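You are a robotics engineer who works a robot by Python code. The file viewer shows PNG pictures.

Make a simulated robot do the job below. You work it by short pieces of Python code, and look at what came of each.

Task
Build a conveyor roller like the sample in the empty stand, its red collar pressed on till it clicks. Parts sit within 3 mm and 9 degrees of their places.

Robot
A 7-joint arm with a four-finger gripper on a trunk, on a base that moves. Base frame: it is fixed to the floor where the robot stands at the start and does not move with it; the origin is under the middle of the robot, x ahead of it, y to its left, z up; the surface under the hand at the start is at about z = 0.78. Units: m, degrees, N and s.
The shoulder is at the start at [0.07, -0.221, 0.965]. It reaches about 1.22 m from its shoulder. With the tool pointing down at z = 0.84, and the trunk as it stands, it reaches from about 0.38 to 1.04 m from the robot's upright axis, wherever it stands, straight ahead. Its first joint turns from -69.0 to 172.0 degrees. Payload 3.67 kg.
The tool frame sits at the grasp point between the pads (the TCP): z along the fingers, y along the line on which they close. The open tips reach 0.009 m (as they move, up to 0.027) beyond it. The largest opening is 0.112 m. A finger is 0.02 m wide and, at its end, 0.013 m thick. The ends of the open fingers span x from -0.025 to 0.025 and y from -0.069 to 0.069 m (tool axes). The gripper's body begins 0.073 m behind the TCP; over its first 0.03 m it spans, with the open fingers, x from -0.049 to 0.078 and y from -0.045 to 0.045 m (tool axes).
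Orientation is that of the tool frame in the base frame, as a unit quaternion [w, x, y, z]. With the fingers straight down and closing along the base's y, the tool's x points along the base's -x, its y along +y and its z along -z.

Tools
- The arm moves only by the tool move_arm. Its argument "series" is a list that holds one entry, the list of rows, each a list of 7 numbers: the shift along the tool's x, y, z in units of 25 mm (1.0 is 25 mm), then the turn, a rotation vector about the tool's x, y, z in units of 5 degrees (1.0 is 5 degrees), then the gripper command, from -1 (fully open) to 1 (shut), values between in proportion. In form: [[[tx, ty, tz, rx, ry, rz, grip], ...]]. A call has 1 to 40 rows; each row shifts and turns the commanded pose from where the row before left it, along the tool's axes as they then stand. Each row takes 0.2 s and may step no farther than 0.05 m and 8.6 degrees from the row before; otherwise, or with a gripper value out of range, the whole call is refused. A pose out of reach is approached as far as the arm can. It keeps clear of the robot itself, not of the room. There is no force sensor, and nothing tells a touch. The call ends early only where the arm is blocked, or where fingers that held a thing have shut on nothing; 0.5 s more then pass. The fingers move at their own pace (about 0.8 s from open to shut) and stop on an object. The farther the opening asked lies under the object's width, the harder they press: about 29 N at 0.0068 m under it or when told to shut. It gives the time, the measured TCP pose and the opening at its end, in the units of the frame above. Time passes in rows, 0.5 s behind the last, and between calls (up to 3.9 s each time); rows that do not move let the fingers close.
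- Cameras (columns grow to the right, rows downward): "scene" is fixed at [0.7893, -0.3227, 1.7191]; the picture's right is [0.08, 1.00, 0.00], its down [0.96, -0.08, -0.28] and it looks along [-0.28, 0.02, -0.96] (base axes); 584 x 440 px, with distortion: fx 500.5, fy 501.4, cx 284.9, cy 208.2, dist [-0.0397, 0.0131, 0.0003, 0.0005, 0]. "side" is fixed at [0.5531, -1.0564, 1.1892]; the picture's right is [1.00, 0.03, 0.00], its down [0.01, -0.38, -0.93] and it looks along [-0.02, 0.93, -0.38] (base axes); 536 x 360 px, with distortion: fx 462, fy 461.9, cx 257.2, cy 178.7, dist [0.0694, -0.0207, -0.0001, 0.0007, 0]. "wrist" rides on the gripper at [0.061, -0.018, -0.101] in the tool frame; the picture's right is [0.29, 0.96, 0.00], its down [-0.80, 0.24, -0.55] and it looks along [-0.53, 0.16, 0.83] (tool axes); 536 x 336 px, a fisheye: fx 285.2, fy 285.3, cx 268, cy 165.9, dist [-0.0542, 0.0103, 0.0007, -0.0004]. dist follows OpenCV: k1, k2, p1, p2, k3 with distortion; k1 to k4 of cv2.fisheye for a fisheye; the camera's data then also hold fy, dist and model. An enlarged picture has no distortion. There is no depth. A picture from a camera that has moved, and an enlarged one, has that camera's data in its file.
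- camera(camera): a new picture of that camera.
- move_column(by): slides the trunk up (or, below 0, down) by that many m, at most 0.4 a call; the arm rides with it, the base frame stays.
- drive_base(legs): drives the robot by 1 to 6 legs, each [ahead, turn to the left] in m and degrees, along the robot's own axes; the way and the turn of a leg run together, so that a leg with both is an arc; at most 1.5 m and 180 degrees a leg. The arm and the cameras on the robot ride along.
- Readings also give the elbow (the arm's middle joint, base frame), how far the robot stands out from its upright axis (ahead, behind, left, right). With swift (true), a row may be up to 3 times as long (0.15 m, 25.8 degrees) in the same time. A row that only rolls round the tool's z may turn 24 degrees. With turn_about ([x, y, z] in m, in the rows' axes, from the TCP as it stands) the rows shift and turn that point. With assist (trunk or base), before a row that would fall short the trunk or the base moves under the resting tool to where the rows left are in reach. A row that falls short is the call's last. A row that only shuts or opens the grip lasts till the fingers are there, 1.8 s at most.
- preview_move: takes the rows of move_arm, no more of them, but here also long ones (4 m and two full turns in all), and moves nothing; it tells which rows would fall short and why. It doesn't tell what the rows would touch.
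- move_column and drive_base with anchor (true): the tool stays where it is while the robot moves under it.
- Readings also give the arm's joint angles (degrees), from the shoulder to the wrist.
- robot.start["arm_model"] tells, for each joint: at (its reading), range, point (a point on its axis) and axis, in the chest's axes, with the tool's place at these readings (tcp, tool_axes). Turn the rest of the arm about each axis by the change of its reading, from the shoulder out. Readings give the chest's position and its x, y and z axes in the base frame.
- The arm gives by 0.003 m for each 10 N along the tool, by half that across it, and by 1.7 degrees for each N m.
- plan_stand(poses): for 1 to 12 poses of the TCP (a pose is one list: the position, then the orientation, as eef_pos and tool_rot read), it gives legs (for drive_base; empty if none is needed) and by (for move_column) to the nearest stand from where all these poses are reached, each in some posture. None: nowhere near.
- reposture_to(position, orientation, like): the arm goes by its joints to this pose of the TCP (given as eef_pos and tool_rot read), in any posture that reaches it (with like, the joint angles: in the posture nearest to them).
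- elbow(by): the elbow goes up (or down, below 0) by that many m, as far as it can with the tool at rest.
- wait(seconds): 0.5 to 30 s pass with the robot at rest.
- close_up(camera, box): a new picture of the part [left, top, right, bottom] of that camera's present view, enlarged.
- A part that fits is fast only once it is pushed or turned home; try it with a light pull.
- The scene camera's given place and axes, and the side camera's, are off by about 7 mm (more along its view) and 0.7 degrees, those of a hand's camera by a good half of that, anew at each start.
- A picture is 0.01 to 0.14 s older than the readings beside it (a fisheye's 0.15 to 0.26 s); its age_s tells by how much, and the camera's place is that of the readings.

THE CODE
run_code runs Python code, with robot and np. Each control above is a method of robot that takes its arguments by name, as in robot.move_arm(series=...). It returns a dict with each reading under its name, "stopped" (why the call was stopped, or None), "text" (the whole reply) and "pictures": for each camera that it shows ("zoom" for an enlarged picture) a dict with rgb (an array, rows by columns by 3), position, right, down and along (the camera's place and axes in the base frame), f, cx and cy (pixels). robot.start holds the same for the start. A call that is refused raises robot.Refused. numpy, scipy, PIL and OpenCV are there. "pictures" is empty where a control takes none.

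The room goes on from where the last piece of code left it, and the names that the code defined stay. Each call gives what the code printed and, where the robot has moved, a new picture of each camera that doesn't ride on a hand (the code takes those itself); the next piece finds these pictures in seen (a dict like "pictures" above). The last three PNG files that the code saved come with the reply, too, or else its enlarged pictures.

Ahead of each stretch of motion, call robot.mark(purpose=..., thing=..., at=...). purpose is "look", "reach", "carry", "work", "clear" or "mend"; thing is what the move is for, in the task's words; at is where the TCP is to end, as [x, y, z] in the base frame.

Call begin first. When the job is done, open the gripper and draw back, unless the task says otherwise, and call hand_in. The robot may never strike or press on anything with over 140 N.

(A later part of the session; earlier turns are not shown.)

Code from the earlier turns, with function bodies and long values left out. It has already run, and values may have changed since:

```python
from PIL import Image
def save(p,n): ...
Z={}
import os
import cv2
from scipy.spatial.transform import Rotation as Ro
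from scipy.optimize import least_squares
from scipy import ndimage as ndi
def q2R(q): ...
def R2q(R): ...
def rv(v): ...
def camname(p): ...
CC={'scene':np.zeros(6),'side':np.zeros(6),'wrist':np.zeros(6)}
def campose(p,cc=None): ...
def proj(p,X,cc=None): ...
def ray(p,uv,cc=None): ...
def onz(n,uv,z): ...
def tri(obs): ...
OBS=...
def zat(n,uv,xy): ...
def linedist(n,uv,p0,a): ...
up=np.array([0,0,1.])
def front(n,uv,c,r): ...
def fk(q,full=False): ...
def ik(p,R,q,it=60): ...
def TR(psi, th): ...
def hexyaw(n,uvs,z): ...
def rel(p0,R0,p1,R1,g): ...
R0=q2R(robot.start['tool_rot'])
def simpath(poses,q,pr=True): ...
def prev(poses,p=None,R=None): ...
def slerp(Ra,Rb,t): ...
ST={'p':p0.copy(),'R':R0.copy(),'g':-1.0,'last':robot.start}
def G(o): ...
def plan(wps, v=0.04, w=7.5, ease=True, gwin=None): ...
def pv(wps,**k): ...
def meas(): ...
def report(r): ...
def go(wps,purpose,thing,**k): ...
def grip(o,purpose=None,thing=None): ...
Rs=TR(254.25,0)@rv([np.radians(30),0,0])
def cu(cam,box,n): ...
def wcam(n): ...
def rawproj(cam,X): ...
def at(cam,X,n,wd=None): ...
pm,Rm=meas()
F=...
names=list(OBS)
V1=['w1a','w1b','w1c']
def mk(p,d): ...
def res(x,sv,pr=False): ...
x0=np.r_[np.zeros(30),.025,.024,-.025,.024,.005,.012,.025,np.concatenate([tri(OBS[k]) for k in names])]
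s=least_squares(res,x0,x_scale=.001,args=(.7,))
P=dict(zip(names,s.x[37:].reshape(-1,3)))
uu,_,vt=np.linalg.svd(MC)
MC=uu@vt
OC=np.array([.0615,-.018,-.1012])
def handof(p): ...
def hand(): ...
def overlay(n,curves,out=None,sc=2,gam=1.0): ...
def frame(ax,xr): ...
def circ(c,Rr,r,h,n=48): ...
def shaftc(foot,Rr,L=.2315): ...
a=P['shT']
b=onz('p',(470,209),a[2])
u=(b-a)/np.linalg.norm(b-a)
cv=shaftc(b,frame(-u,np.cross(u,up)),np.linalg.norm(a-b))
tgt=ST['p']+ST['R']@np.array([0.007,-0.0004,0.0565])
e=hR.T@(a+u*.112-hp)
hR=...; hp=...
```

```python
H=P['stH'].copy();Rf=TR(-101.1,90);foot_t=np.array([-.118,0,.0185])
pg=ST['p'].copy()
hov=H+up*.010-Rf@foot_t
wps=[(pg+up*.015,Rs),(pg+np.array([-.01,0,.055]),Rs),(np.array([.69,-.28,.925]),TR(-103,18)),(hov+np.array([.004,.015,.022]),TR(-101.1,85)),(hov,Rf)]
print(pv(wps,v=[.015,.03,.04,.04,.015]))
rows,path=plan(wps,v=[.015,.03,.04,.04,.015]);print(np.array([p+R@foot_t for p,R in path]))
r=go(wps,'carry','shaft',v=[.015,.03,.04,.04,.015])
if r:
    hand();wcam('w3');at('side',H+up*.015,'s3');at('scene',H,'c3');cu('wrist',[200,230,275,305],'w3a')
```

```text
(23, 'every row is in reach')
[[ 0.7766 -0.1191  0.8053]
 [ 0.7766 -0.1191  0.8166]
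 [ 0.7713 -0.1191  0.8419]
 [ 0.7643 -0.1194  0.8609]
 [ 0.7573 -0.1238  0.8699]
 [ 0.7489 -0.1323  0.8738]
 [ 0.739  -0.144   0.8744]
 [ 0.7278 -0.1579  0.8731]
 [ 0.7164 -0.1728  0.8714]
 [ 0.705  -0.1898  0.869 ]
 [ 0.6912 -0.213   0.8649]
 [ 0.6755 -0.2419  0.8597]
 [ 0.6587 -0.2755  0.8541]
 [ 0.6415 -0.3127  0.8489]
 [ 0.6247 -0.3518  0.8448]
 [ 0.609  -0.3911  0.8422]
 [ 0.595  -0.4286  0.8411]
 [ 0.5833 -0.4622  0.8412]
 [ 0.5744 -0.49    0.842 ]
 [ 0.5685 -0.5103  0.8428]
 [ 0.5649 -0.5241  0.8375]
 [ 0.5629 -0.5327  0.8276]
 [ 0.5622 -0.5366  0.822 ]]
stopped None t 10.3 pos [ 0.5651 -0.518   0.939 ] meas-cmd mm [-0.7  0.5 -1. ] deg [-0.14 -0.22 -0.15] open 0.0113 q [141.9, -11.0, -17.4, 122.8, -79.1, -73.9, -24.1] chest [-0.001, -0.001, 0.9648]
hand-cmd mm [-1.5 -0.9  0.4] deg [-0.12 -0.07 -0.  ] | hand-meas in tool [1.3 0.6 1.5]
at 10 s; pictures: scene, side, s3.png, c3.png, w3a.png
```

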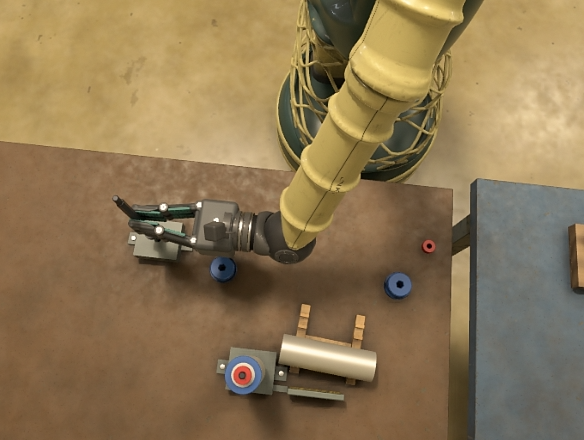

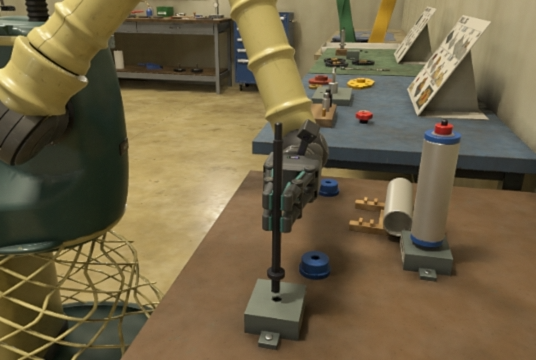

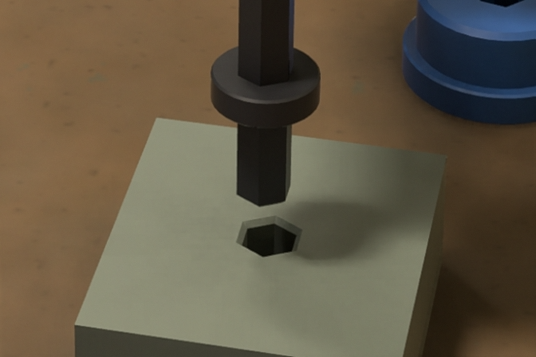

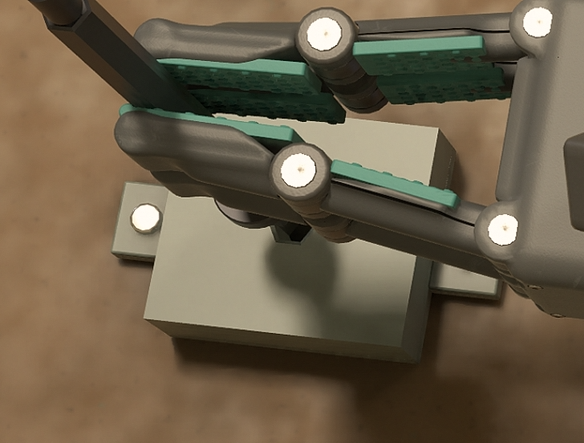

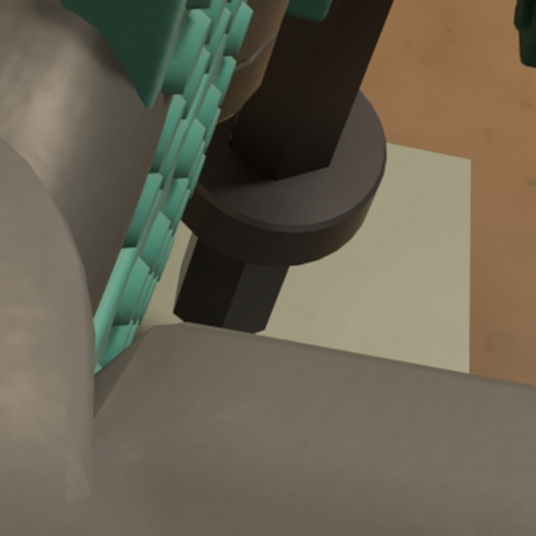

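```python
at('side',H+up*.2,'s3t');at('scene',H+up*.13,'c3t')
def shaftc(foot,Rr,L=.2315):
    rh=.011/np.sqrt(3);A=circ(foot,Rr,rh,.0015,6);B=circ(foot,Rr,rh,L-.0205,6)
    return [A,B,circ(foot,Rr,.012,.0258),circ(foot,Rr,.012,.0317),circ(foot,Rr,.0045,L-.0015),circ(foot,Rr,.003,L)]+[np.array([A[i],B[i]]) for i in range(6)]
def Rz(d): return rv([0,0,np.radians(d)])
def sil(p,c,Rr,r,h0,h1):
    o,_=campose(p);v=Rr.T@(o-c);d=np.hypot(v[0],v[1]);a0=np.arctan2(v[1],v[0]);da=np.arccos(min(1,r/d))
    return [c+np.array([[r*np.cos(t),r*np.sin(t),h] for h in (h0,h1)])@Rr.T for t in (a0+da,a0-da)]
def arc(p,c,Rr,r,h,side,span=80,n=25):
    o,_=campose(p);v=Rr.T@(o-c);a0=np.arctan2(v[1],v[0])+(0 if side>0 else np.pi);t=a0+np.radians(np.linspace(-span,span,n))
    return c+np.c_[r*np.cos(t),r*np.sin(t),h+0*t]@Rr.T
def dens(c,n=20,m=0.): 
    t=np.linspace(m,1-m,n)[:,None];return c[0]*(1-t)+c[1]*t
def hexsil(p,c,Rr,h0,h1,n=30):
    rh=.011/np.sqrt(3);A=circ(c,Rr,rh,h0,6)[:6];B=circ(c,Rr,rh,h1,6)[:6];o,_=campose(p);m=np.cross(Rr[:,2],o-c);k=(A-c)@m
    return [dens([A[i],B[i]],n) for i in (k.argmin(),k.argmax())]
def prep(p):
    if '_g' not in p: p['_g']=ndi.gaussian_filter(np.asarray(p['rgb']).astype(float),(.8,.8,0))
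    return p['_g']
def snap(p,uv,nr,rg,thr):
    g=prep(p);s=np.arange(-rg-1,rg+1.01,.25);Q=uv[:,None]+s[None,:,None]*nr[:,None]
    I=np.stack([ndi.map_coordinates(g[...,k],[Q[...,1],Q[...,0]],order=1,mode='nearest') for k in range(3)],-1)
    D=np.linalg.norm(I[:,8:]-I[:,:-8],axis=-1)/2;s=s[4:-4];k=(D*np.exp(-.5*(s/rg)**2)).argmax(1);mx=D[np.arange(len(D)),k]
    W=np.clip(D-.6*mx[:,None],0,None)*(abs(s[None]-s[k][:,None])<2.5);sk=(W*s).sum(1)/(W.sum(1)+1e-9)
    ok=(mx>thr)&(k>0)&(k<len(s)-1)&(uv[:,0]>3)&(uv[:,1]>3)&(uv[:,0]<g.shape[1]-4)&(uv[:,1]<g.shape[0]-6)
    return uv+sk[:,None]*nr,ok
def efit(model,x0,sig,rgs=(10,6,4,3,2.5),thr=2.5,pr=True):
    # model(x) -> list of (picture, [curves]); sig: prior sd of x about x0
    x0=np.array(x0,float);x=x0.copy();sig=np.array(sig,float)
    for rg in rgs:
        M=[]
        for p,cs in model(x):
            U=[proj(p,c) for c in cs];T=np.vstack([np.gradient(k,axis=0) for k in U]);U=np.vstack(U);T/=np.linalg.norm(T,axis=1)[:,None]+1e-12;N=np.c_[-T[:,1],T[:,0]]
            E,ok=snap(p,U,N,rg,thr)
            if '_mask' in p: ok&=p['_mask'](U[:,0],U[:,1])
            M.append((E,N,ok))
        def parts(x): return [((proj(p,np.vstack(cs))-E)*N).sum(1)[ok] for (p,cs),(E,N,ok) in zip(model(x),M)]
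        def f(y):
            e=np.concatenate(parts(x0+y*sig));c=max(.6,rg/5)
            return np.r_[np.sign(e)*c*np.sqrt(np.log1p((e/c)**2)),y]
        s=least_squares(f,(x-x0)/sig,diff_step=None,max_nfev=30);x=x0+s.x*sig
    if pr: print('pts',[(len(e),len(m[2]),round(float(np.median(abs(e))),2) if len(e) else None) for e,m in zip(parts(x),M)],'sd',np.sqrt(np.diag(np.linalg.inv(s.jac.T@s.jac)))*sig)
    return x
def shaft_curves(p,c,Rr,L=.2315,lo=.034):
    return hexsil(p,c,Rr,lo,L-.022,60)+hexsil(p,c,Rr,.003,.018,10)+[dens(k,10) for k in sil(p,c,Rr,.0045,L-.017,L-.003)]+[arc(p,c,Rr,.012,.0258,1),arc(p,c,Rr,.012,.0317,-1,100),circ(c,Rr,.003,L,16)]
def pose6(x,c0,R0_): return c0+x[:3],rv(x[3:6])@R0_
c0=H+up*.01;Rh=Rz(18.9)
def model(x):
    c,Rr=pose6(x,c0,Rh);return [(Z[n],shaft_curves(Z[n],c,Rr)) for n in ['s3','s3t','c3','c3t']]
x=efit(model,np.zeros(6),[.003]*3+[.02,.02,.01]);print(x)
c,Rr=pose6(x,c0,Rh);cv=shaftc(c,Rr)+[circ(H,Rh,.008,0,6)]
def show(ns,cv,out='ov',gam=.7,sc=1.5):
    ims=[overlay(n,cv,sc=sc,gam=gam) for n in ns];h=max(i.shape[0] for i in ims)
    Image.fromarray(np.hstack([np.pad(i,((0,h-i.shape[0]),(0,0),(0,0))) for i in ims])).save(out+'.png')
show(['s3','s3t'],cv,'ov1',sc=1);show(['c3t','w3a'],cv,'ov2',sc=1)
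```

```text
pts [(74, 227, 0.19), (53, 227, 0.14), (145, 227, 0.42), (179, 227, 0.42)] sd [0.     0.0001 0.0001 0.0005 0.0003 0.0075]
[-0.0015 -0.0015  0.002   0.0006 -0.0007 -0.0005]
at 10 s; pictures: c3t.png, ov1.png, ov2.png
```

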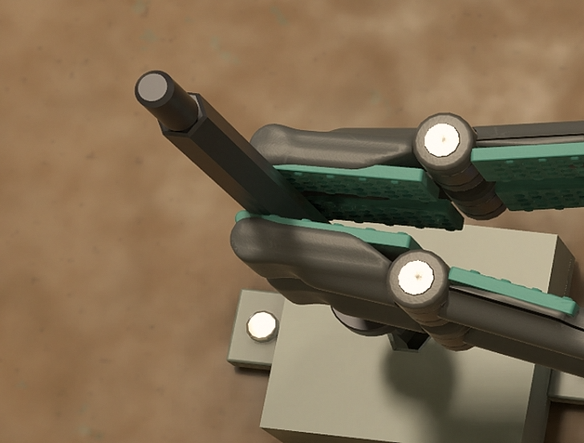

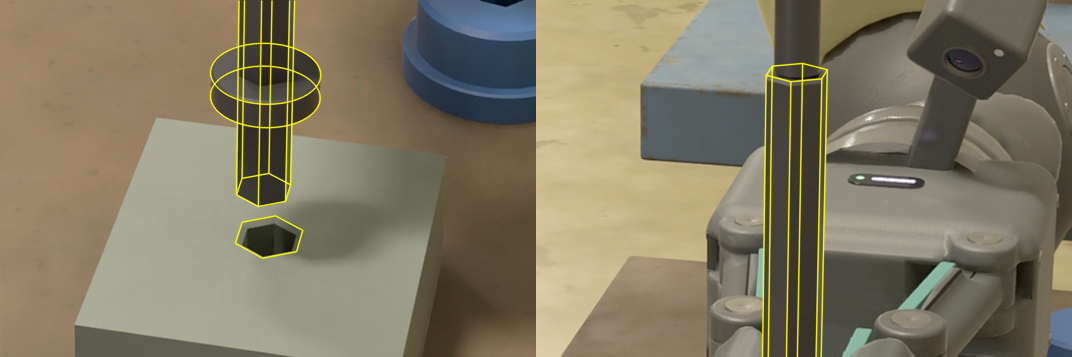

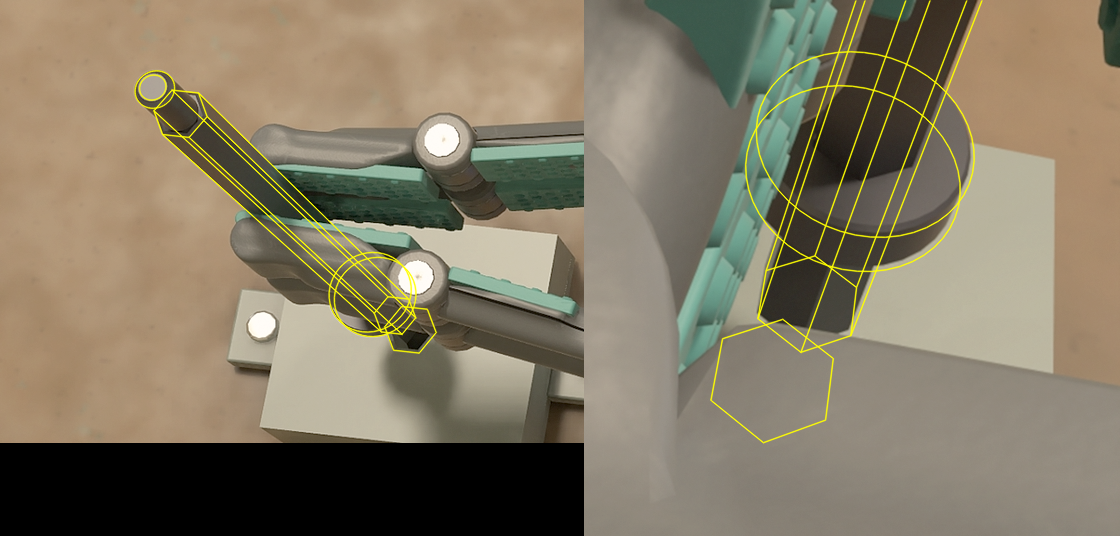

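```python
at('side',H+up*.23,'s3u')
for n in ['c3','c3t']:
    Z[n]['_mask']=(lambda u,v:((u<135)&(v<100))|((u>218)&(u<268)&(v>212))) if n=='c3' else (lambda u,v:((u<250)&(v<205))|((u>333)&(u<383)&(v>318)))
def model(x):
    c,Rr=pose6(x,c0,Rh);return [(Z[n],shaft_curves(Z[n],c,Rr,x[6])) for n in ['s3','s3u','c3','c3t']]
x=efit(model,np.r_[np.zeros(6),.2315],[.003]*3+[.02,.02,.01,.001]);print(x)
c,Rr=pose6(x,c0,Rh)
print('stA via wrist',onz('w3a',(471,160),.812)-P['stA'])
Z['w3a']['_mask']=lambda u,v:(u>235)&(v<320)
def model(x):
    c,Rr=pose6(x,c0,Rh);p=Z['w3a'];return [(p,hexsil(p,c,Rr,.034,.08)+hexsil(p,c,Rr,.003,.012,10)+[arc(p,c,Rr,.012,.0258,1),arc(p,c,Rr,.012,.0317,-1,100)])]
x2=efit(model,np.r_[x[:3],0,0,0],[.003,.003,.0003]+[.001,.001,.001]);print(x2)
```

```text
pts [(74, 227, 0.2), (53, 227, 0.38), (56, 227, 0.11), (84, 227, 0.14)] sd [0.     0.0001 0.0001 0.0008 0.0003 0.0081 0.0001]
[-0.0015 -0.0016  0.0021  0.0008 -0.0013  0.0012  0.2294]
stA via wrist [-0.001  -0.0008  0.0001]
pts [(50, 130, 0.3)] sd [0.0001 0.0002 0.0003 0.001  0.0008 0.001 ]
[-0.0012 -0.0021  0.002  -0.0004 -0.0008  0.    ]
at 10 s; pictures: s3u.png
```

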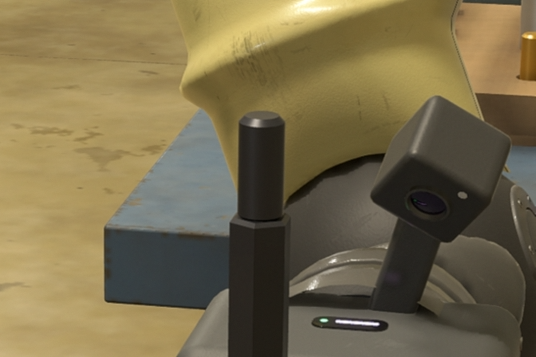

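```python
p1=ST['p']+np.array([.0013,.0015,0])
go([(p1-up*.008,Rf),(p1-up*.019,Rf)],'carry','shaft',v=[.006,.004],ease=False)
hand();at('side',H+up*.015,'s4')
def model(x):
    c,Rr=pose6(x,H-up*.007,Rh);p=Z['s4'];return [(p,hexsil(p,c,Rr,.034,.08)+[arc(p,c,Rr,.012,.0258,1),arc(p,c,Rr,.012,.0317,-1,100)])]
x=efit(model,np.zeros(6),[.003,.0002,.003,.002,.02,.001],rgs=(16,10,6,4,3));print(x)
```

```text
stopped None t 11.7 pos [ 0.5669 -0.5175  0.9195] meas-cmd mm [-0.2 -0.5 -1.5] deg [ 0.01  0.11 -0.15] open 0.0113 q [139.9, -10.5, -16.9, 122.4, -79.0, -74.1, -22.4] chest [-0.001, -0.0009, 0.9653]
hand-cmd mm [-0.5 -0.8  0.6] deg [ 0.09  0.07 -0.08] | hand-meas in tool [2.1 0.3 0.4]
pts [(83, 110, 0.1)] sd [0.0001 0.0002 0.0002 0.0019 0.0024 0.001 ]
[ 0.0002  0.     -0.0003 -0.0001  0.0011  0.    ]
at 12 s; pictures: scene, side, s4.png
```

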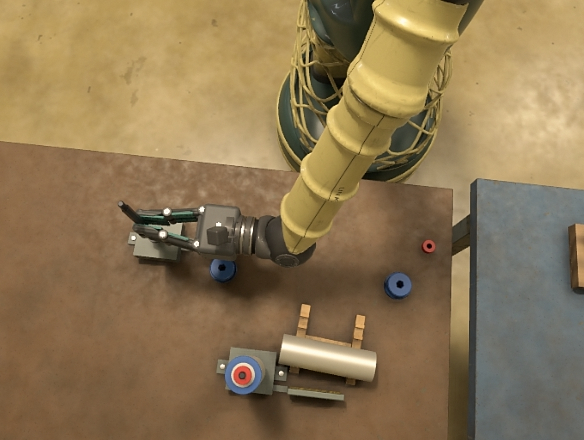

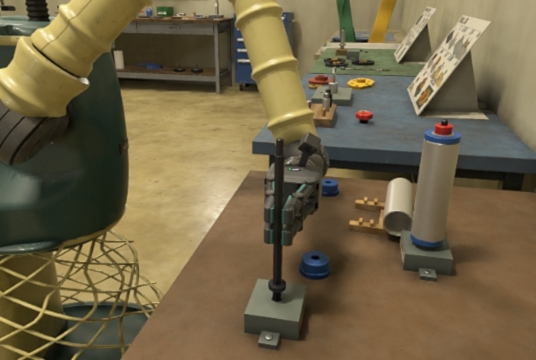

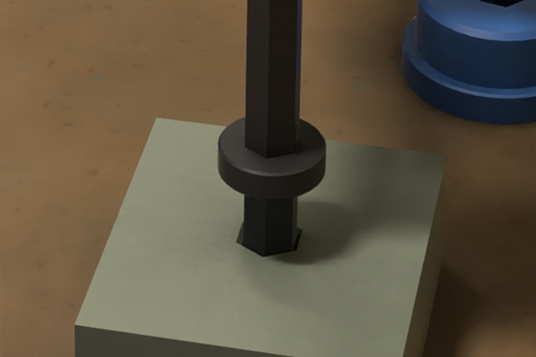

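```python
go([(ST['p']-up*.0183,Rf)],'carry','shaft',v=.007,ease=False)
hand();at('side',H+up*.015,'s5')
TZ=0.782
print(hexyaw('w_c1',[(254,261),(289,266),(299,298),(275,326),(239,321),(229,288)],.8074),hexyaw('d',[(176,303),(198,311),(203,335),(185,351),(161,343),(157,318)],.8074))
def capgrasp(c,psi,th,uu=.007,h=.0105,tipz=.0262):
    R=TR(psi,th);hd=np.array([np.cos(np.radians(psi)),np.sin(np.radians(psi)),0])
    corner=np.array([c[0],c[1],c[2]-.025+h])+hd*uu
    return corner-R@np.array([-.025,0,tipz]),R
for psi in (-85,-92,-100):
    pc,Rc=capgrasp(P['cap1'],psi,65);pp,Rp=capgrasp(H+up*.032,psi-18.6,65)
    poses=[(ST['p']-Rf[:,2]*.05,Rf),(pc+up*.03,Rc),(pc,Rc),(pc+up*.18,Rc),(pp+up*.215,Rp),(pp,Rp)]
    print(psi,pc,prev(poses,ST['p'],ST['R']))
simpath(poses,np.array(ST['last']['joint angles']))
```

```text
stopped None t 12.6 pos [ 0.5659 -0.5183  0.9032] meas-cmd mm [-1.2 -1.3  0.5] deg [-0.05  0.06 -0.09] open 0.0113 q [137.9, -10.5, -17.0, 122.1, -78.8, -73.9, -20.8] chest [-0.0011, -0.0007, 0.9654]
hand-cmd mm [-0.6 -2.1  2.3] deg [-0.03  0.07 -0.09] | hand-meas in tool [ 1.8 -0.7  0.6]
(array([ 0.624 , -0.4224,  0.8074]), np.float64(-22.432374641884852), np.float64(0.007892304327391103)) (array([ 0.6808, -0.1044,  0.8074]), np.float64(3.793826592898664), np.float64(0.007993345669933472))
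-85 [ 0.6234 -0.4163  0.8266] every row is in reach
-92 [ 0.6242 -0.4163  0.8266] every row is in reach
-100 [ 0.6251 -0.4164  0.8266] every row is in reach
   [139. -13. -13. 121. -74. -76. -22.] err 0.0000 elbow [ 0.43 -0.11  1.32]
   [143.  -4.  -3. 116. -66. -68. -30.] err 0.0000 elbow [ 0.41 -0.18  1.36]
   [140.  -5.  -3. 116. -67. -67. -27.] err 0.0000 elbow [ 0.43 -0.18  1.34]
   [157.  -3.  -2. 114. -63. -75. -44.] err 0.0000 elbow [ 0.31 -0.19  1.43]
   [160.   2. -14. 109. -59. -84. -50.] err 0.0000 elbow [ 0.28 -0.25  1.44]
   [143.   4. -13. 114. -62. -72. -31.] err 0.0000 elbow [ 0.41 -0.27  1.36]
at 13 s; pictures: scene, side, s5.png
```

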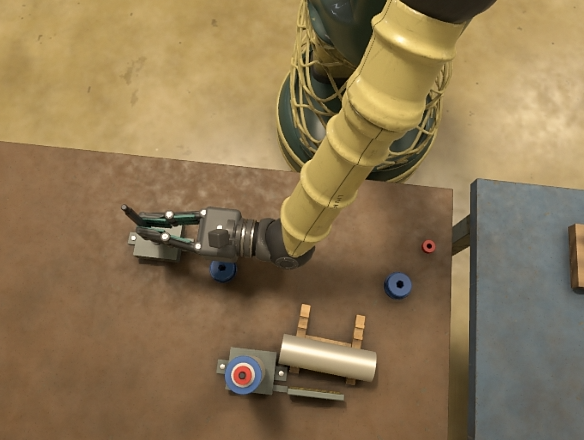

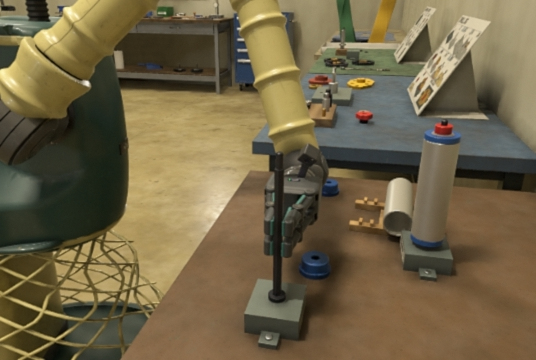

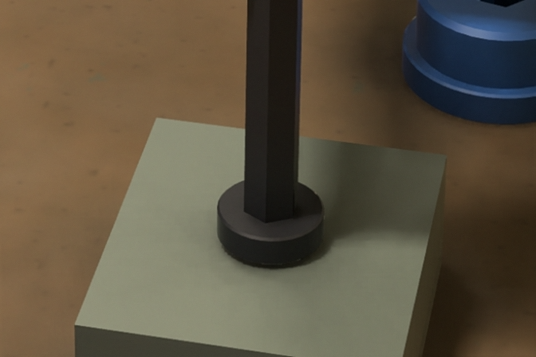

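```python
pc,Rc=capgrasp(P['cap1'],-90,65)
grip(.03,'clear','shaft')
go([(ST['p']-Rf[:,2]*.025,Rf,.05),(pc+np.array([-.004,-.002,.04]),TR(-91,68),.062),(pc+up*.02,Rc,.062)],'reach','lower blue cap',v=[.015,.03,.015])
hp,hR=hand();wcam('w6');at('wrist',P['cap1'],'w6a',130);at('side',P['cap1']+up*.02,'s6');at('scene',P['cap1']+up*.03,'c6')
```

```text
stopped None t 13.3 pos [ 0.566  -0.5174  0.9025] meas-cmd mm [-1.1 -0.4 -0.2] deg [-0.11  0.01 -0.15] open 0.0295 q [137.8, -10.6, -17.0, 122.1, -78.7, -73.8, -20.8] chest [-0.0011, -0.0008, 0.9652]
stopped None t 15.6 pos [ 0.624  -0.4173  0.8453] meas-cmd mm [ 0.  -1.  -1.3] deg [-0.22  0.09 -0.16] open 0.0621 q [144.4, -2.1, -0.6, 121.4, -78.0, -65.9, -25.5] chest [-0.0011, -0.0008, 0.9651]
hand-cmd mm [-1.3  0.   0.9] deg [-0.26  0.17 -0.15] | hand-meas in tool [ 1.6  1.4 -1.9]
at 16 s; pictures: scene, side, w6a.png, s6.png, c6.png
```

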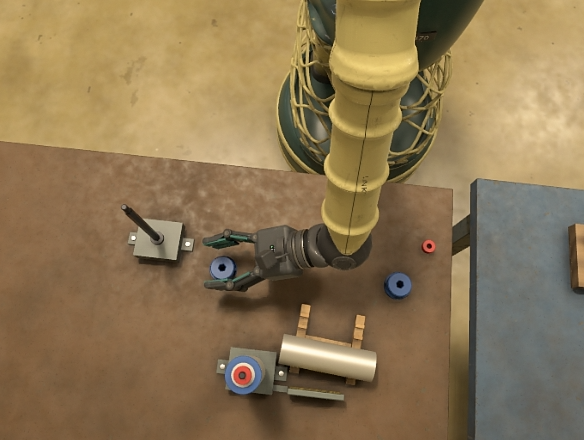

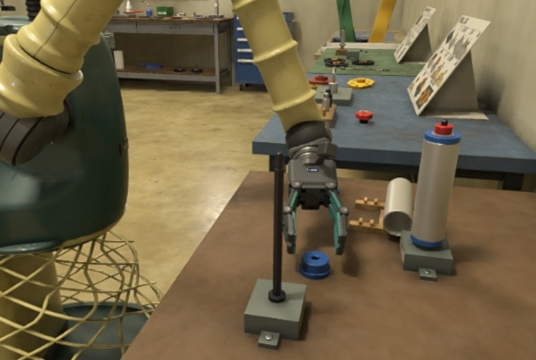

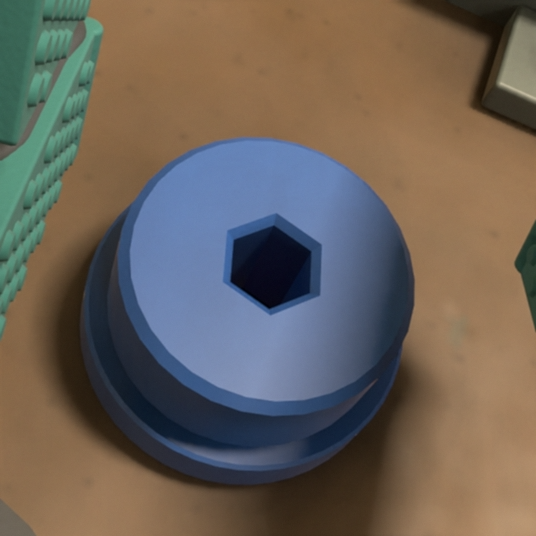

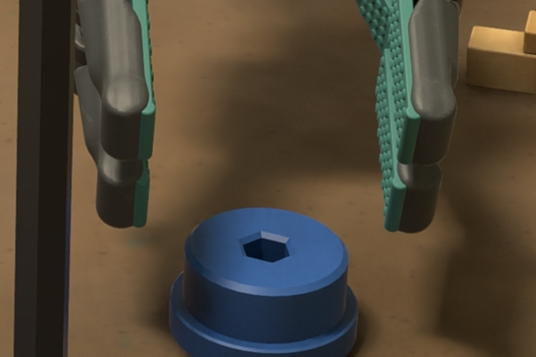

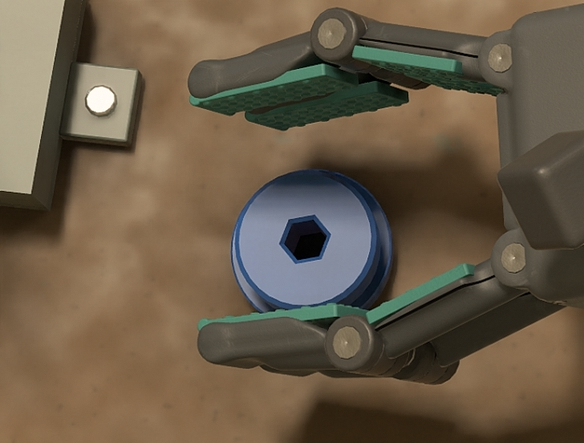

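```python
CD=dict(rs=.0215,rt=.020,ro=.008,ri=.0066,ch=.0012)
def hexedges(c,Rr,r,h,n=6,idx=range(6)):
    V=circ(c,Rr,r,h,6);return [dens([V[i],V[i+1]],n,.2) for i in idx]
def cap_curves(p,c,Rr,d=None):
    d=d or CD  # c: centre of the spigot's face, z towards the spigot
    return [circ(c,Rr,d['rt'],0,48),arc(p,c,Rr,d['rs'],-.0015,1),arc(p,c,Rr,.025,-.0245,1,70)]+hexedges(c,Rr,d['ro'],0)+hexedges(c,Rr,d['ri'],-d['ch'])
def capc(c,Rr): return [circ(c,Rr,CD['rt'],0),circ(c,Rr,CD['rs'],-.0015),circ(c,Rr,.025,-.0175),circ(c,Rr,.025,-.0245),circ(c,Rr,CD['ro'],0,6),circ(c,Rr,CD['ri'],-CD['ch'],6)]
C1=P['cap1'].copy();Rc1=Rz(-22.4)
i0=onz('w6a',(273,264),C1[2])-C1;print(i0)
def model(x):
    c,Rr=pose6(x,C1,Rc1);return [(Z['w6a'],cap_curves(Z['w6a'],c,Rr,dict(zip(CD,x[6:]))))]
x=efit(model,np.r_[i0,0,0,0,list(CD.values())],[.003]*3+[.003,.003,.02]+[.0003]*5,rgs=(6,4,3,3,2.5));print(x*1e3)
show(['w6a'],capc(*pose6(x,C1,Rc1)),'ov1')
at('side',H+up*.03,'s6b');at('side',H+up*.19,'s6c');at('scene',H+up*.11,'c6b')
def fitshaft(ns,x0=None):
    def model(x):
        c,Rr=pose6(x,H-up*.025,Rh);return [(Z[n],shaft_curves(Z[n],c,Rr,x[6])) for n in ns]
    x=efit(model,np.r_[np.zeros(6),.23] if x0 is None else x0,[.001]*3+[.02,.02,.02,.001],rgs=(16,12,8,5,3,2.5));c,Rr=pose6(x,H-up*.025,Rh);print(x*1e3,'tip',c+Rr[:,2]*x[6]);return x,c,Rr
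xs,cs_,Rs_=fitshaft(['s6b','s6c','c6b']);show(['s6b','s6c'],shaftc(cs_,Rs_,xs[6]),'ov2',sc=1);show(['c6b'],shaftc(cs_,Rs_,xs[6]),'ov3');os.utime('ov1.png')
```

```text
[0.0002 0.0007 0.    ]
pts [(166, 171, 0.13)] sd [0.     0.0001 0.0003 0.0026 0.0019 0.0104 0.0001 0.     0.     0.     0.0001]
[ -0.0126  -0.2524  -1.3958  -1.1277   1.3163 -24.0088  21.6997  20.1834   8.0436   6.6276   1.2415]
pts [(85, 227, 0.19), (55, 227, 0.61), (194, 227, 0.12)] sd [0.     0.0001 0.0001 0.0005 0.0004 0.0101 0.0001]
[  0.1072  -0.4421  -0.0149   0.4648   0.9392   3.6808 230.1157] tip [ 0.5625 -0.5372  1.0171]
at 16 s; pictures: ov2.png, ov1.png, ov3.png
```

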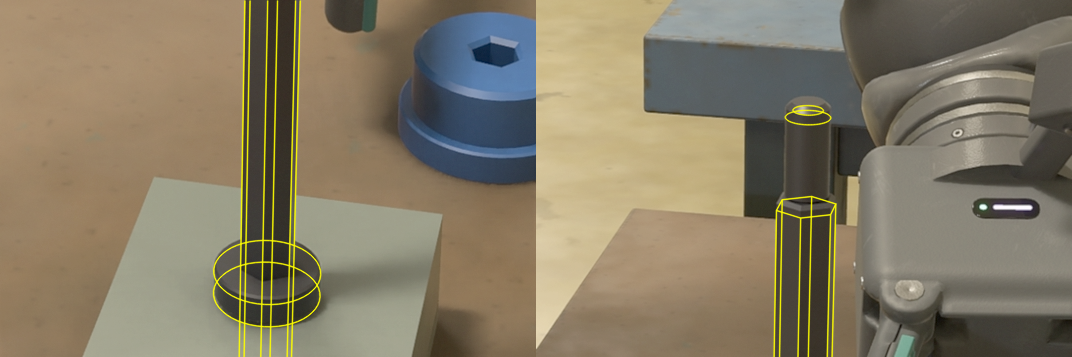

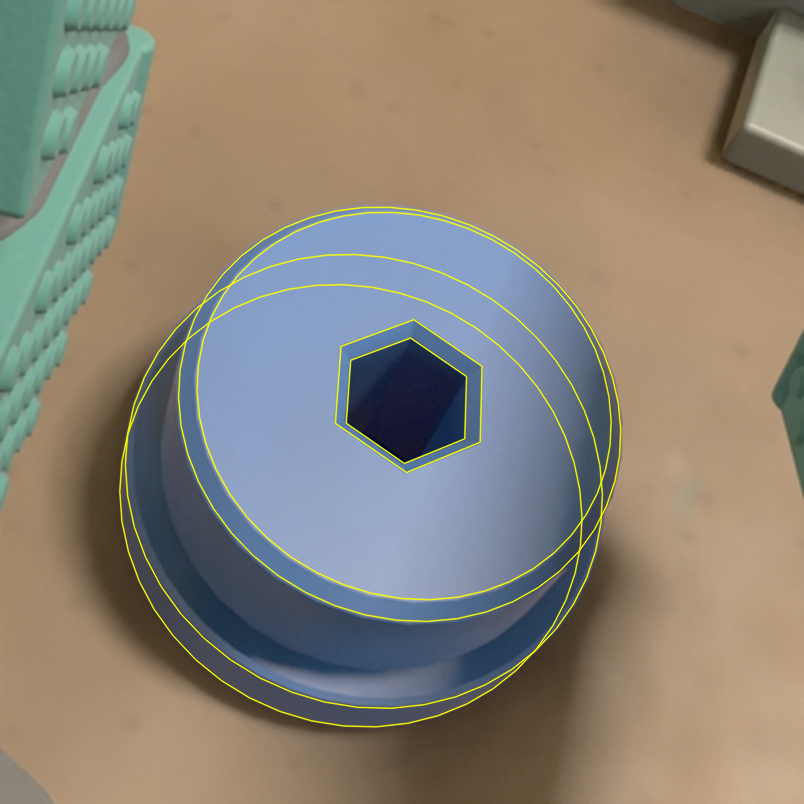

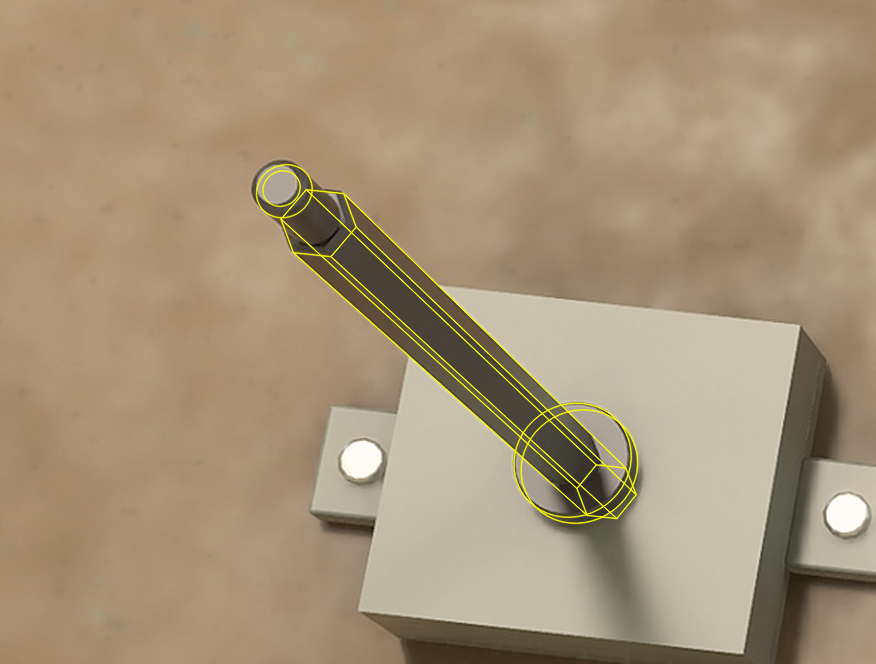

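```python
CD=dict(rs=.0217,rt=.0202,ro=.00804,ri=.00663,ch=.00124)
print('corner z',zat('s6',(140,227),(.594,-.4285)),zat('s6',(392,232),(.654,-.4285)))
go([(pc+np.array([0,0,-.0005]),Rc,.056)],'reach','lower blue cap',v=.01,ease=False)
grip(0);hp,hR=hand();wcam('w7');at('wrist',C1,'w7a',140);at('side',C1+up*.005,'s7');at('scene',C1+up*.02,'c7')
def fitcap(ns,c0,R0_,sig=(.002,.002,.002,.02,.02,.03),rgs=(14,10,6,4,3,2.5)):
    def model(x):
        c,Rr=pose6(x,c0,R0_);return [(Z[n],cap_curves(Z[n],c,Rr)) for n in ns]
    x=efit(model,np.zeros(6),sig,rgs=rgs);print('d mm',x[:3]*1e3,'deg',np.degrees(x[3:]));return pose6(x,c0,R0_)
c,Rr=fitcap(['w7a'],C1,Rz(-23.3));show(['w7a'],capc(c,Rr),'ov1')
```

```text
corner z 0.8162075487666611 0.8161680979289752
stopped None t 16.7 pos [ 0.6242 -0.4175  0.8261] meas-cmd mm [ 0.2 -1.2 -0. ] deg [ 0.18  0.05 -0.22] open 0.0548 q [142.4, -2.3, -0.8, 121.1, -78.4, -64.8, -23.8] chest [-0.001, -0.0009, 0.9651]
stopped None t 17.7 pos [ 0.6238 -0.417   0.8258] meas-cmd mm [-0.2 -0.7 -0.3] deg [ 0.11 -0.02 -0.18] open 0.0429 q [142.4, -2.4, -0.8, 121.2, -78.3, -64.8, -23.7] chest [-0.001, -0.0008, 0.9651]
hand-cmd mm [-1.2  0.4  1.3] deg [ 0.32  0.06 -0.19] | hand-meas in tool [ 1.   1.  -1.7]
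pts [(156, 171, 0.16)] sd [0.     0.0001 0.0001 0.002  0.0031 0.0113]
d mm [-1.0485  0.1584 -1.0977] deg [-0.0158  0.1261 -1.0093]
at 18 s; pictures: scene, side, s7.png, c7.png, ov1.png
```

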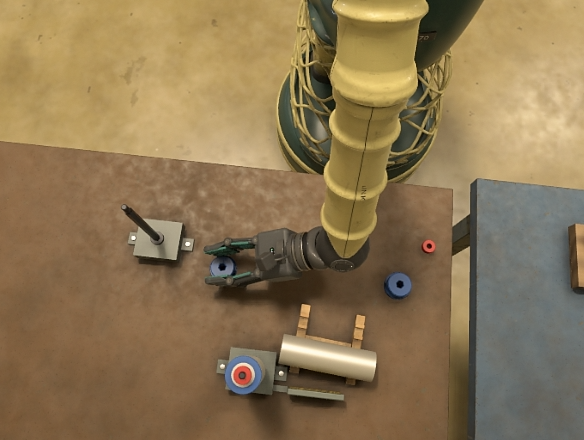

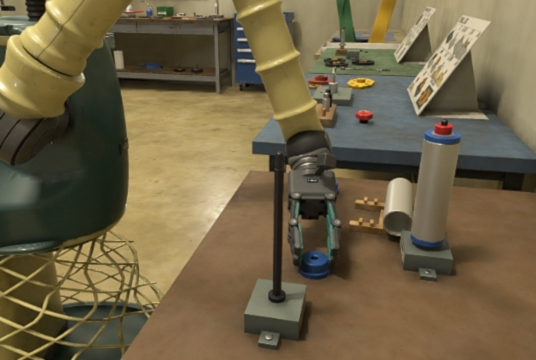

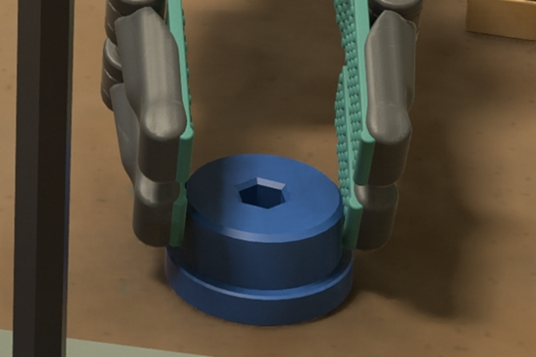

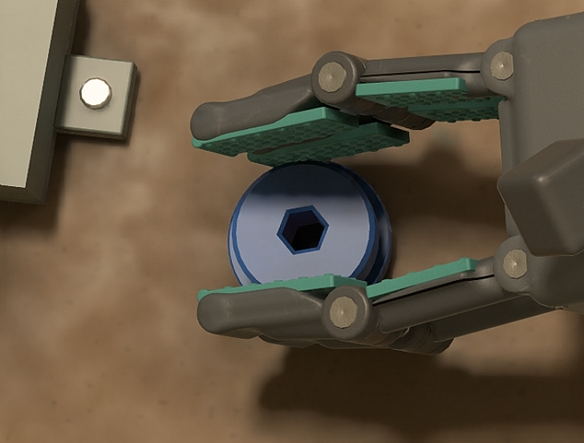

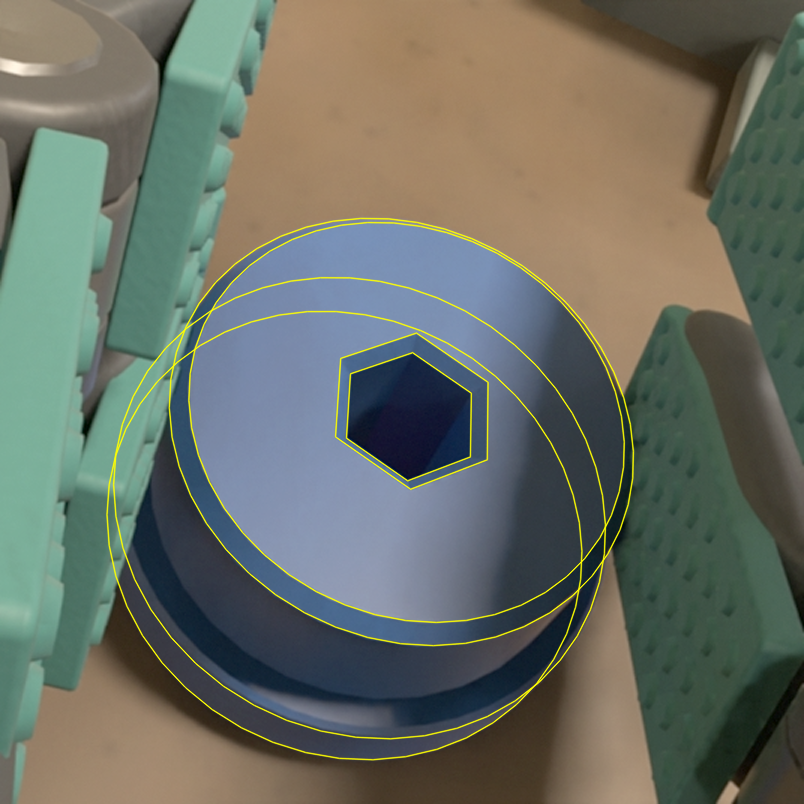

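```python
def inhand(n,c,Rr):
    hp,hR=handof(Z[n]);return hR.T@(c-hp),hR.T@Rr
ct,Rt=inhand('w7a',c,Rr);print(ct)
def place(c,Rr): R=Rr@Rt.T;return c-R@ct,R
TIP=np.array([.5625,-.5370,1.019]);Rhex=Rz(19.0-60)
pp,Rp=place(TIP+up*.030+np.array([.0008,.0008,0]),Rhex);pg=ST['p'].copy()
mid=pg+(pp-pg)*np.array([.45,.45,.97])
wps=[(pg+up*.02,Rc),(mid,slerp(Rc,Rp,.8)),(pp+up*.004+(pg-pp)*np.array([.1,.1,0]),Rp),(pp,Rp)]
rows,path=plan(wps,v=[.02,.04,.03,.012]);print(np.array([p+R@ct-TIP-up*.025 for p,R in path]))
r=go(wps,'carry','lower blue cap',v=[.02,.04,.03,.012])
if r:
    hp,hR=hand();cc_=hp+hR@ct;at('wrist',cc_-up*.012,'w8a',150);at('side',TIP+up*.005,'s8');at('scene',TIP,'c8')
    c,Rr=fitcap(['w8a'],cc_,hR@Rt)
```

```text
[-0.0164 -0.0002  0.0148]
[[ 0.0617  0.1142 -0.2316]
 [ 0.0617  0.1142 -0.215 ]
 [ 0.0603  0.1118 -0.1824]
 [ 0.0571  0.1061 -0.1399]
 [ 0.0525  0.0978 -0.094 ]
 [ 0.0467  0.0873 -0.0513]
 [ 0.0401  0.0752 -0.0183]
 [ 0.033   0.062  -0.0016]
 [ 0.0197  0.0368  0.0057]
 [ 0.007   0.0127  0.009 ]
 [ 0.0023  0.0037  0.0074]
 [ 0.0008  0.0008  0.005 ]]
stopped None t 20.6 pos [ 0.563  -0.5317  1.0699] meas-cmd mm [-1.9 -1.7 -0.3] deg [-0.17 -0.06 -0.07] open 0.0429 q [164.4, 4.9, -10.4, 115.1, -68.7, -78.8, -49.3] chest [-0.001, -0.0009, 0.965]
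hand-cmd mm [-0.7 -1.1  0.5] deg [-0.07 -0.03 -0.11] | hand-meas in tool [ 0.3 -1.  -1.2]
pts [(163, 171, 0.16)] sd [0.     0.0001 0.0001 0.0023 0.0029 0.0121]
d mm [-0.0237  0.0266  0.0186] deg [-0.068  -0.0643 -0.031 ]
at 21 s; pictures: scene, side, w8a.png, s8.png, c8.png
```

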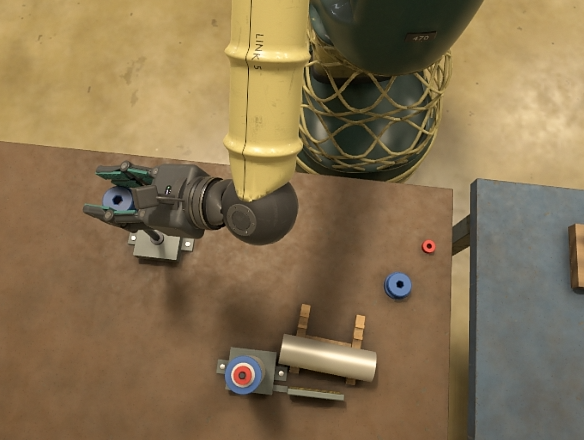

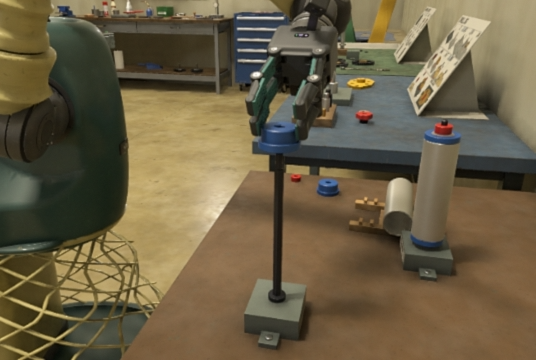

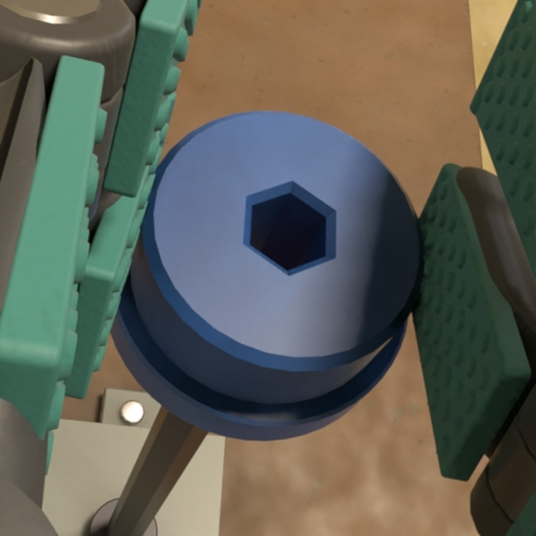

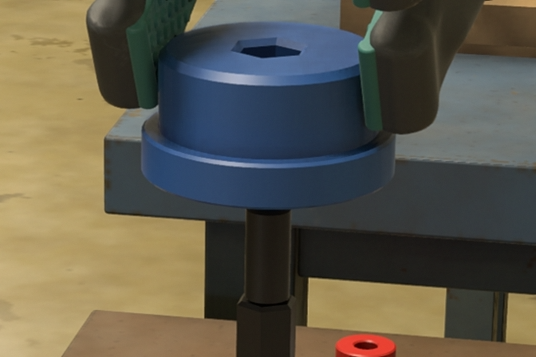

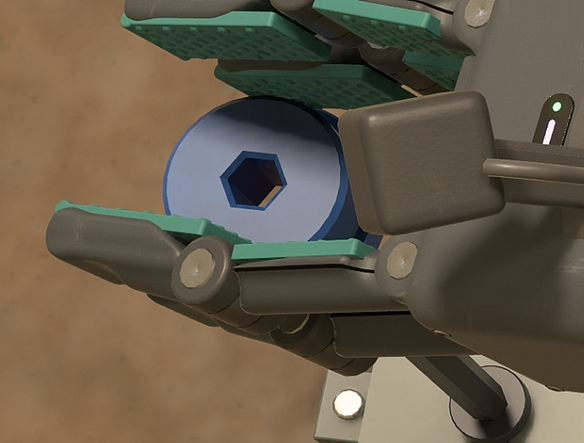

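```python
print(c-TIP)
Z['c8']['_mask']=lambda u,v:(u<335)&(v<212)
def model(x):
    cc,RR=pose6(x,c,Rr);p=Z['s8']
    return [(Z['c8'],cap_curves(Z['c8'],cc,RR)),(p,[arc(p,cc,RR,.025,-.0245,1,70),arc(p,cc,RR,CD['rt'],0,-1,50)]+[dens(k,8) for k in sil(p,cc,RR,.025,-.023,-.019)]+hexedges(cc,RR,CD['ro'],0))]
x=efit(model,np.zeros(6),[.002]*3+[.003,.003,.02]);c2,R2=pose6(x,c,Rr)
tip=tri(dict(s6c=(272,104),c6b=(186,123)));print('tip',tip,'cap-tip mm',(c2-tip)*1e3,np.degrees(Ro.from_matrix(R2@Rhex.T).as_rotvec()))
show(['s8','c8'],capc(c2,R2)+shaftc(tip-up*.232,Rh,.232),'ov1',sc=1.3)
```

```text
[ 0.0001 -0.0003  0.0305]
pts [(95, 171, 0.17), (101, 102, 0.32)] sd [0.     0.     0.     0.002  0.0021 0.0136]
tip [ 0.5625 -0.5371  1.0183] cap-tip mm [-0.4593  0.2887 32.093 ] [-0.2127 -0.1803 -0.1529]
at 21 s; pictures: ov1.png
```

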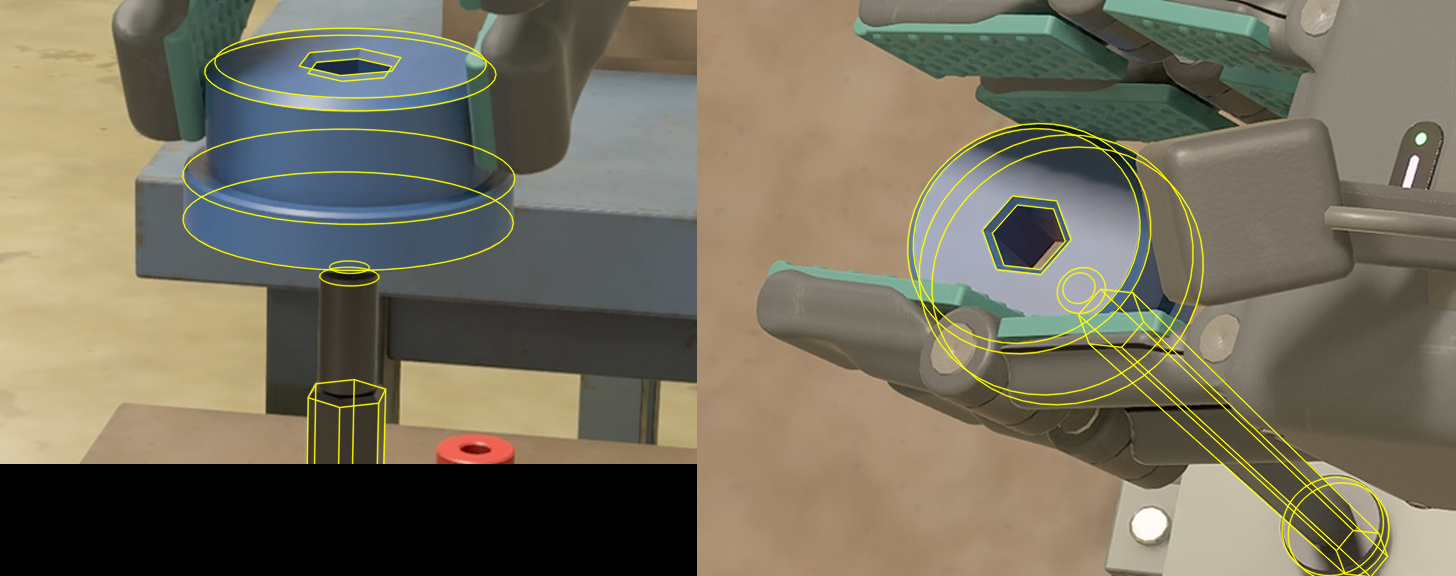

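```python
p1=ST['p']+np.array([.0004,-.0001,0])
go([(p1-up*.005,Rp),(p1-up*.024,Rp),(p1-up*.036,Rp)],'carry','lower blue cap',v=[.006,.01,.005],ease=False)
hp,hR=hand();cc_=hp+hR@ct;at('wrist',cc_-up*.012,'w9a',150);at('side',TIP-up*.015,'s9')
c,Rr=fitcap(['w9a'],cc_,hR@Rt);print(c)
```

```text
stopped None t 22.2 pos [ 0.5645 -0.5301  1.0328] meas-cmd mm [-0.8  0.  -1.4] deg [-0.17 -0.06 -0.07] open 0.0429 q [161.7, 5.2, -10.2, 116.6, -69.4, -77.1, -45.3] chest [0.0001, -0.0008, 0.9648]
hand-cmd mm [-1.  -0.3 -0.3] deg [-0.11  0.06 -0.11] | hand-meas in tool [ 1.1  0.  -0.1]
pts [(155, 171, 0.21)] sd [0.     0.0001 0.0001 0.0023 0.003  0.013 ]
d mm [-0.0232  0.023   0.0292] deg [-0.092   0.0226 -0.1579]
[ 0.5627 -0.5367  1.0127]
at 22 s; pictures: scene, side, w9a.png, s9.png
```

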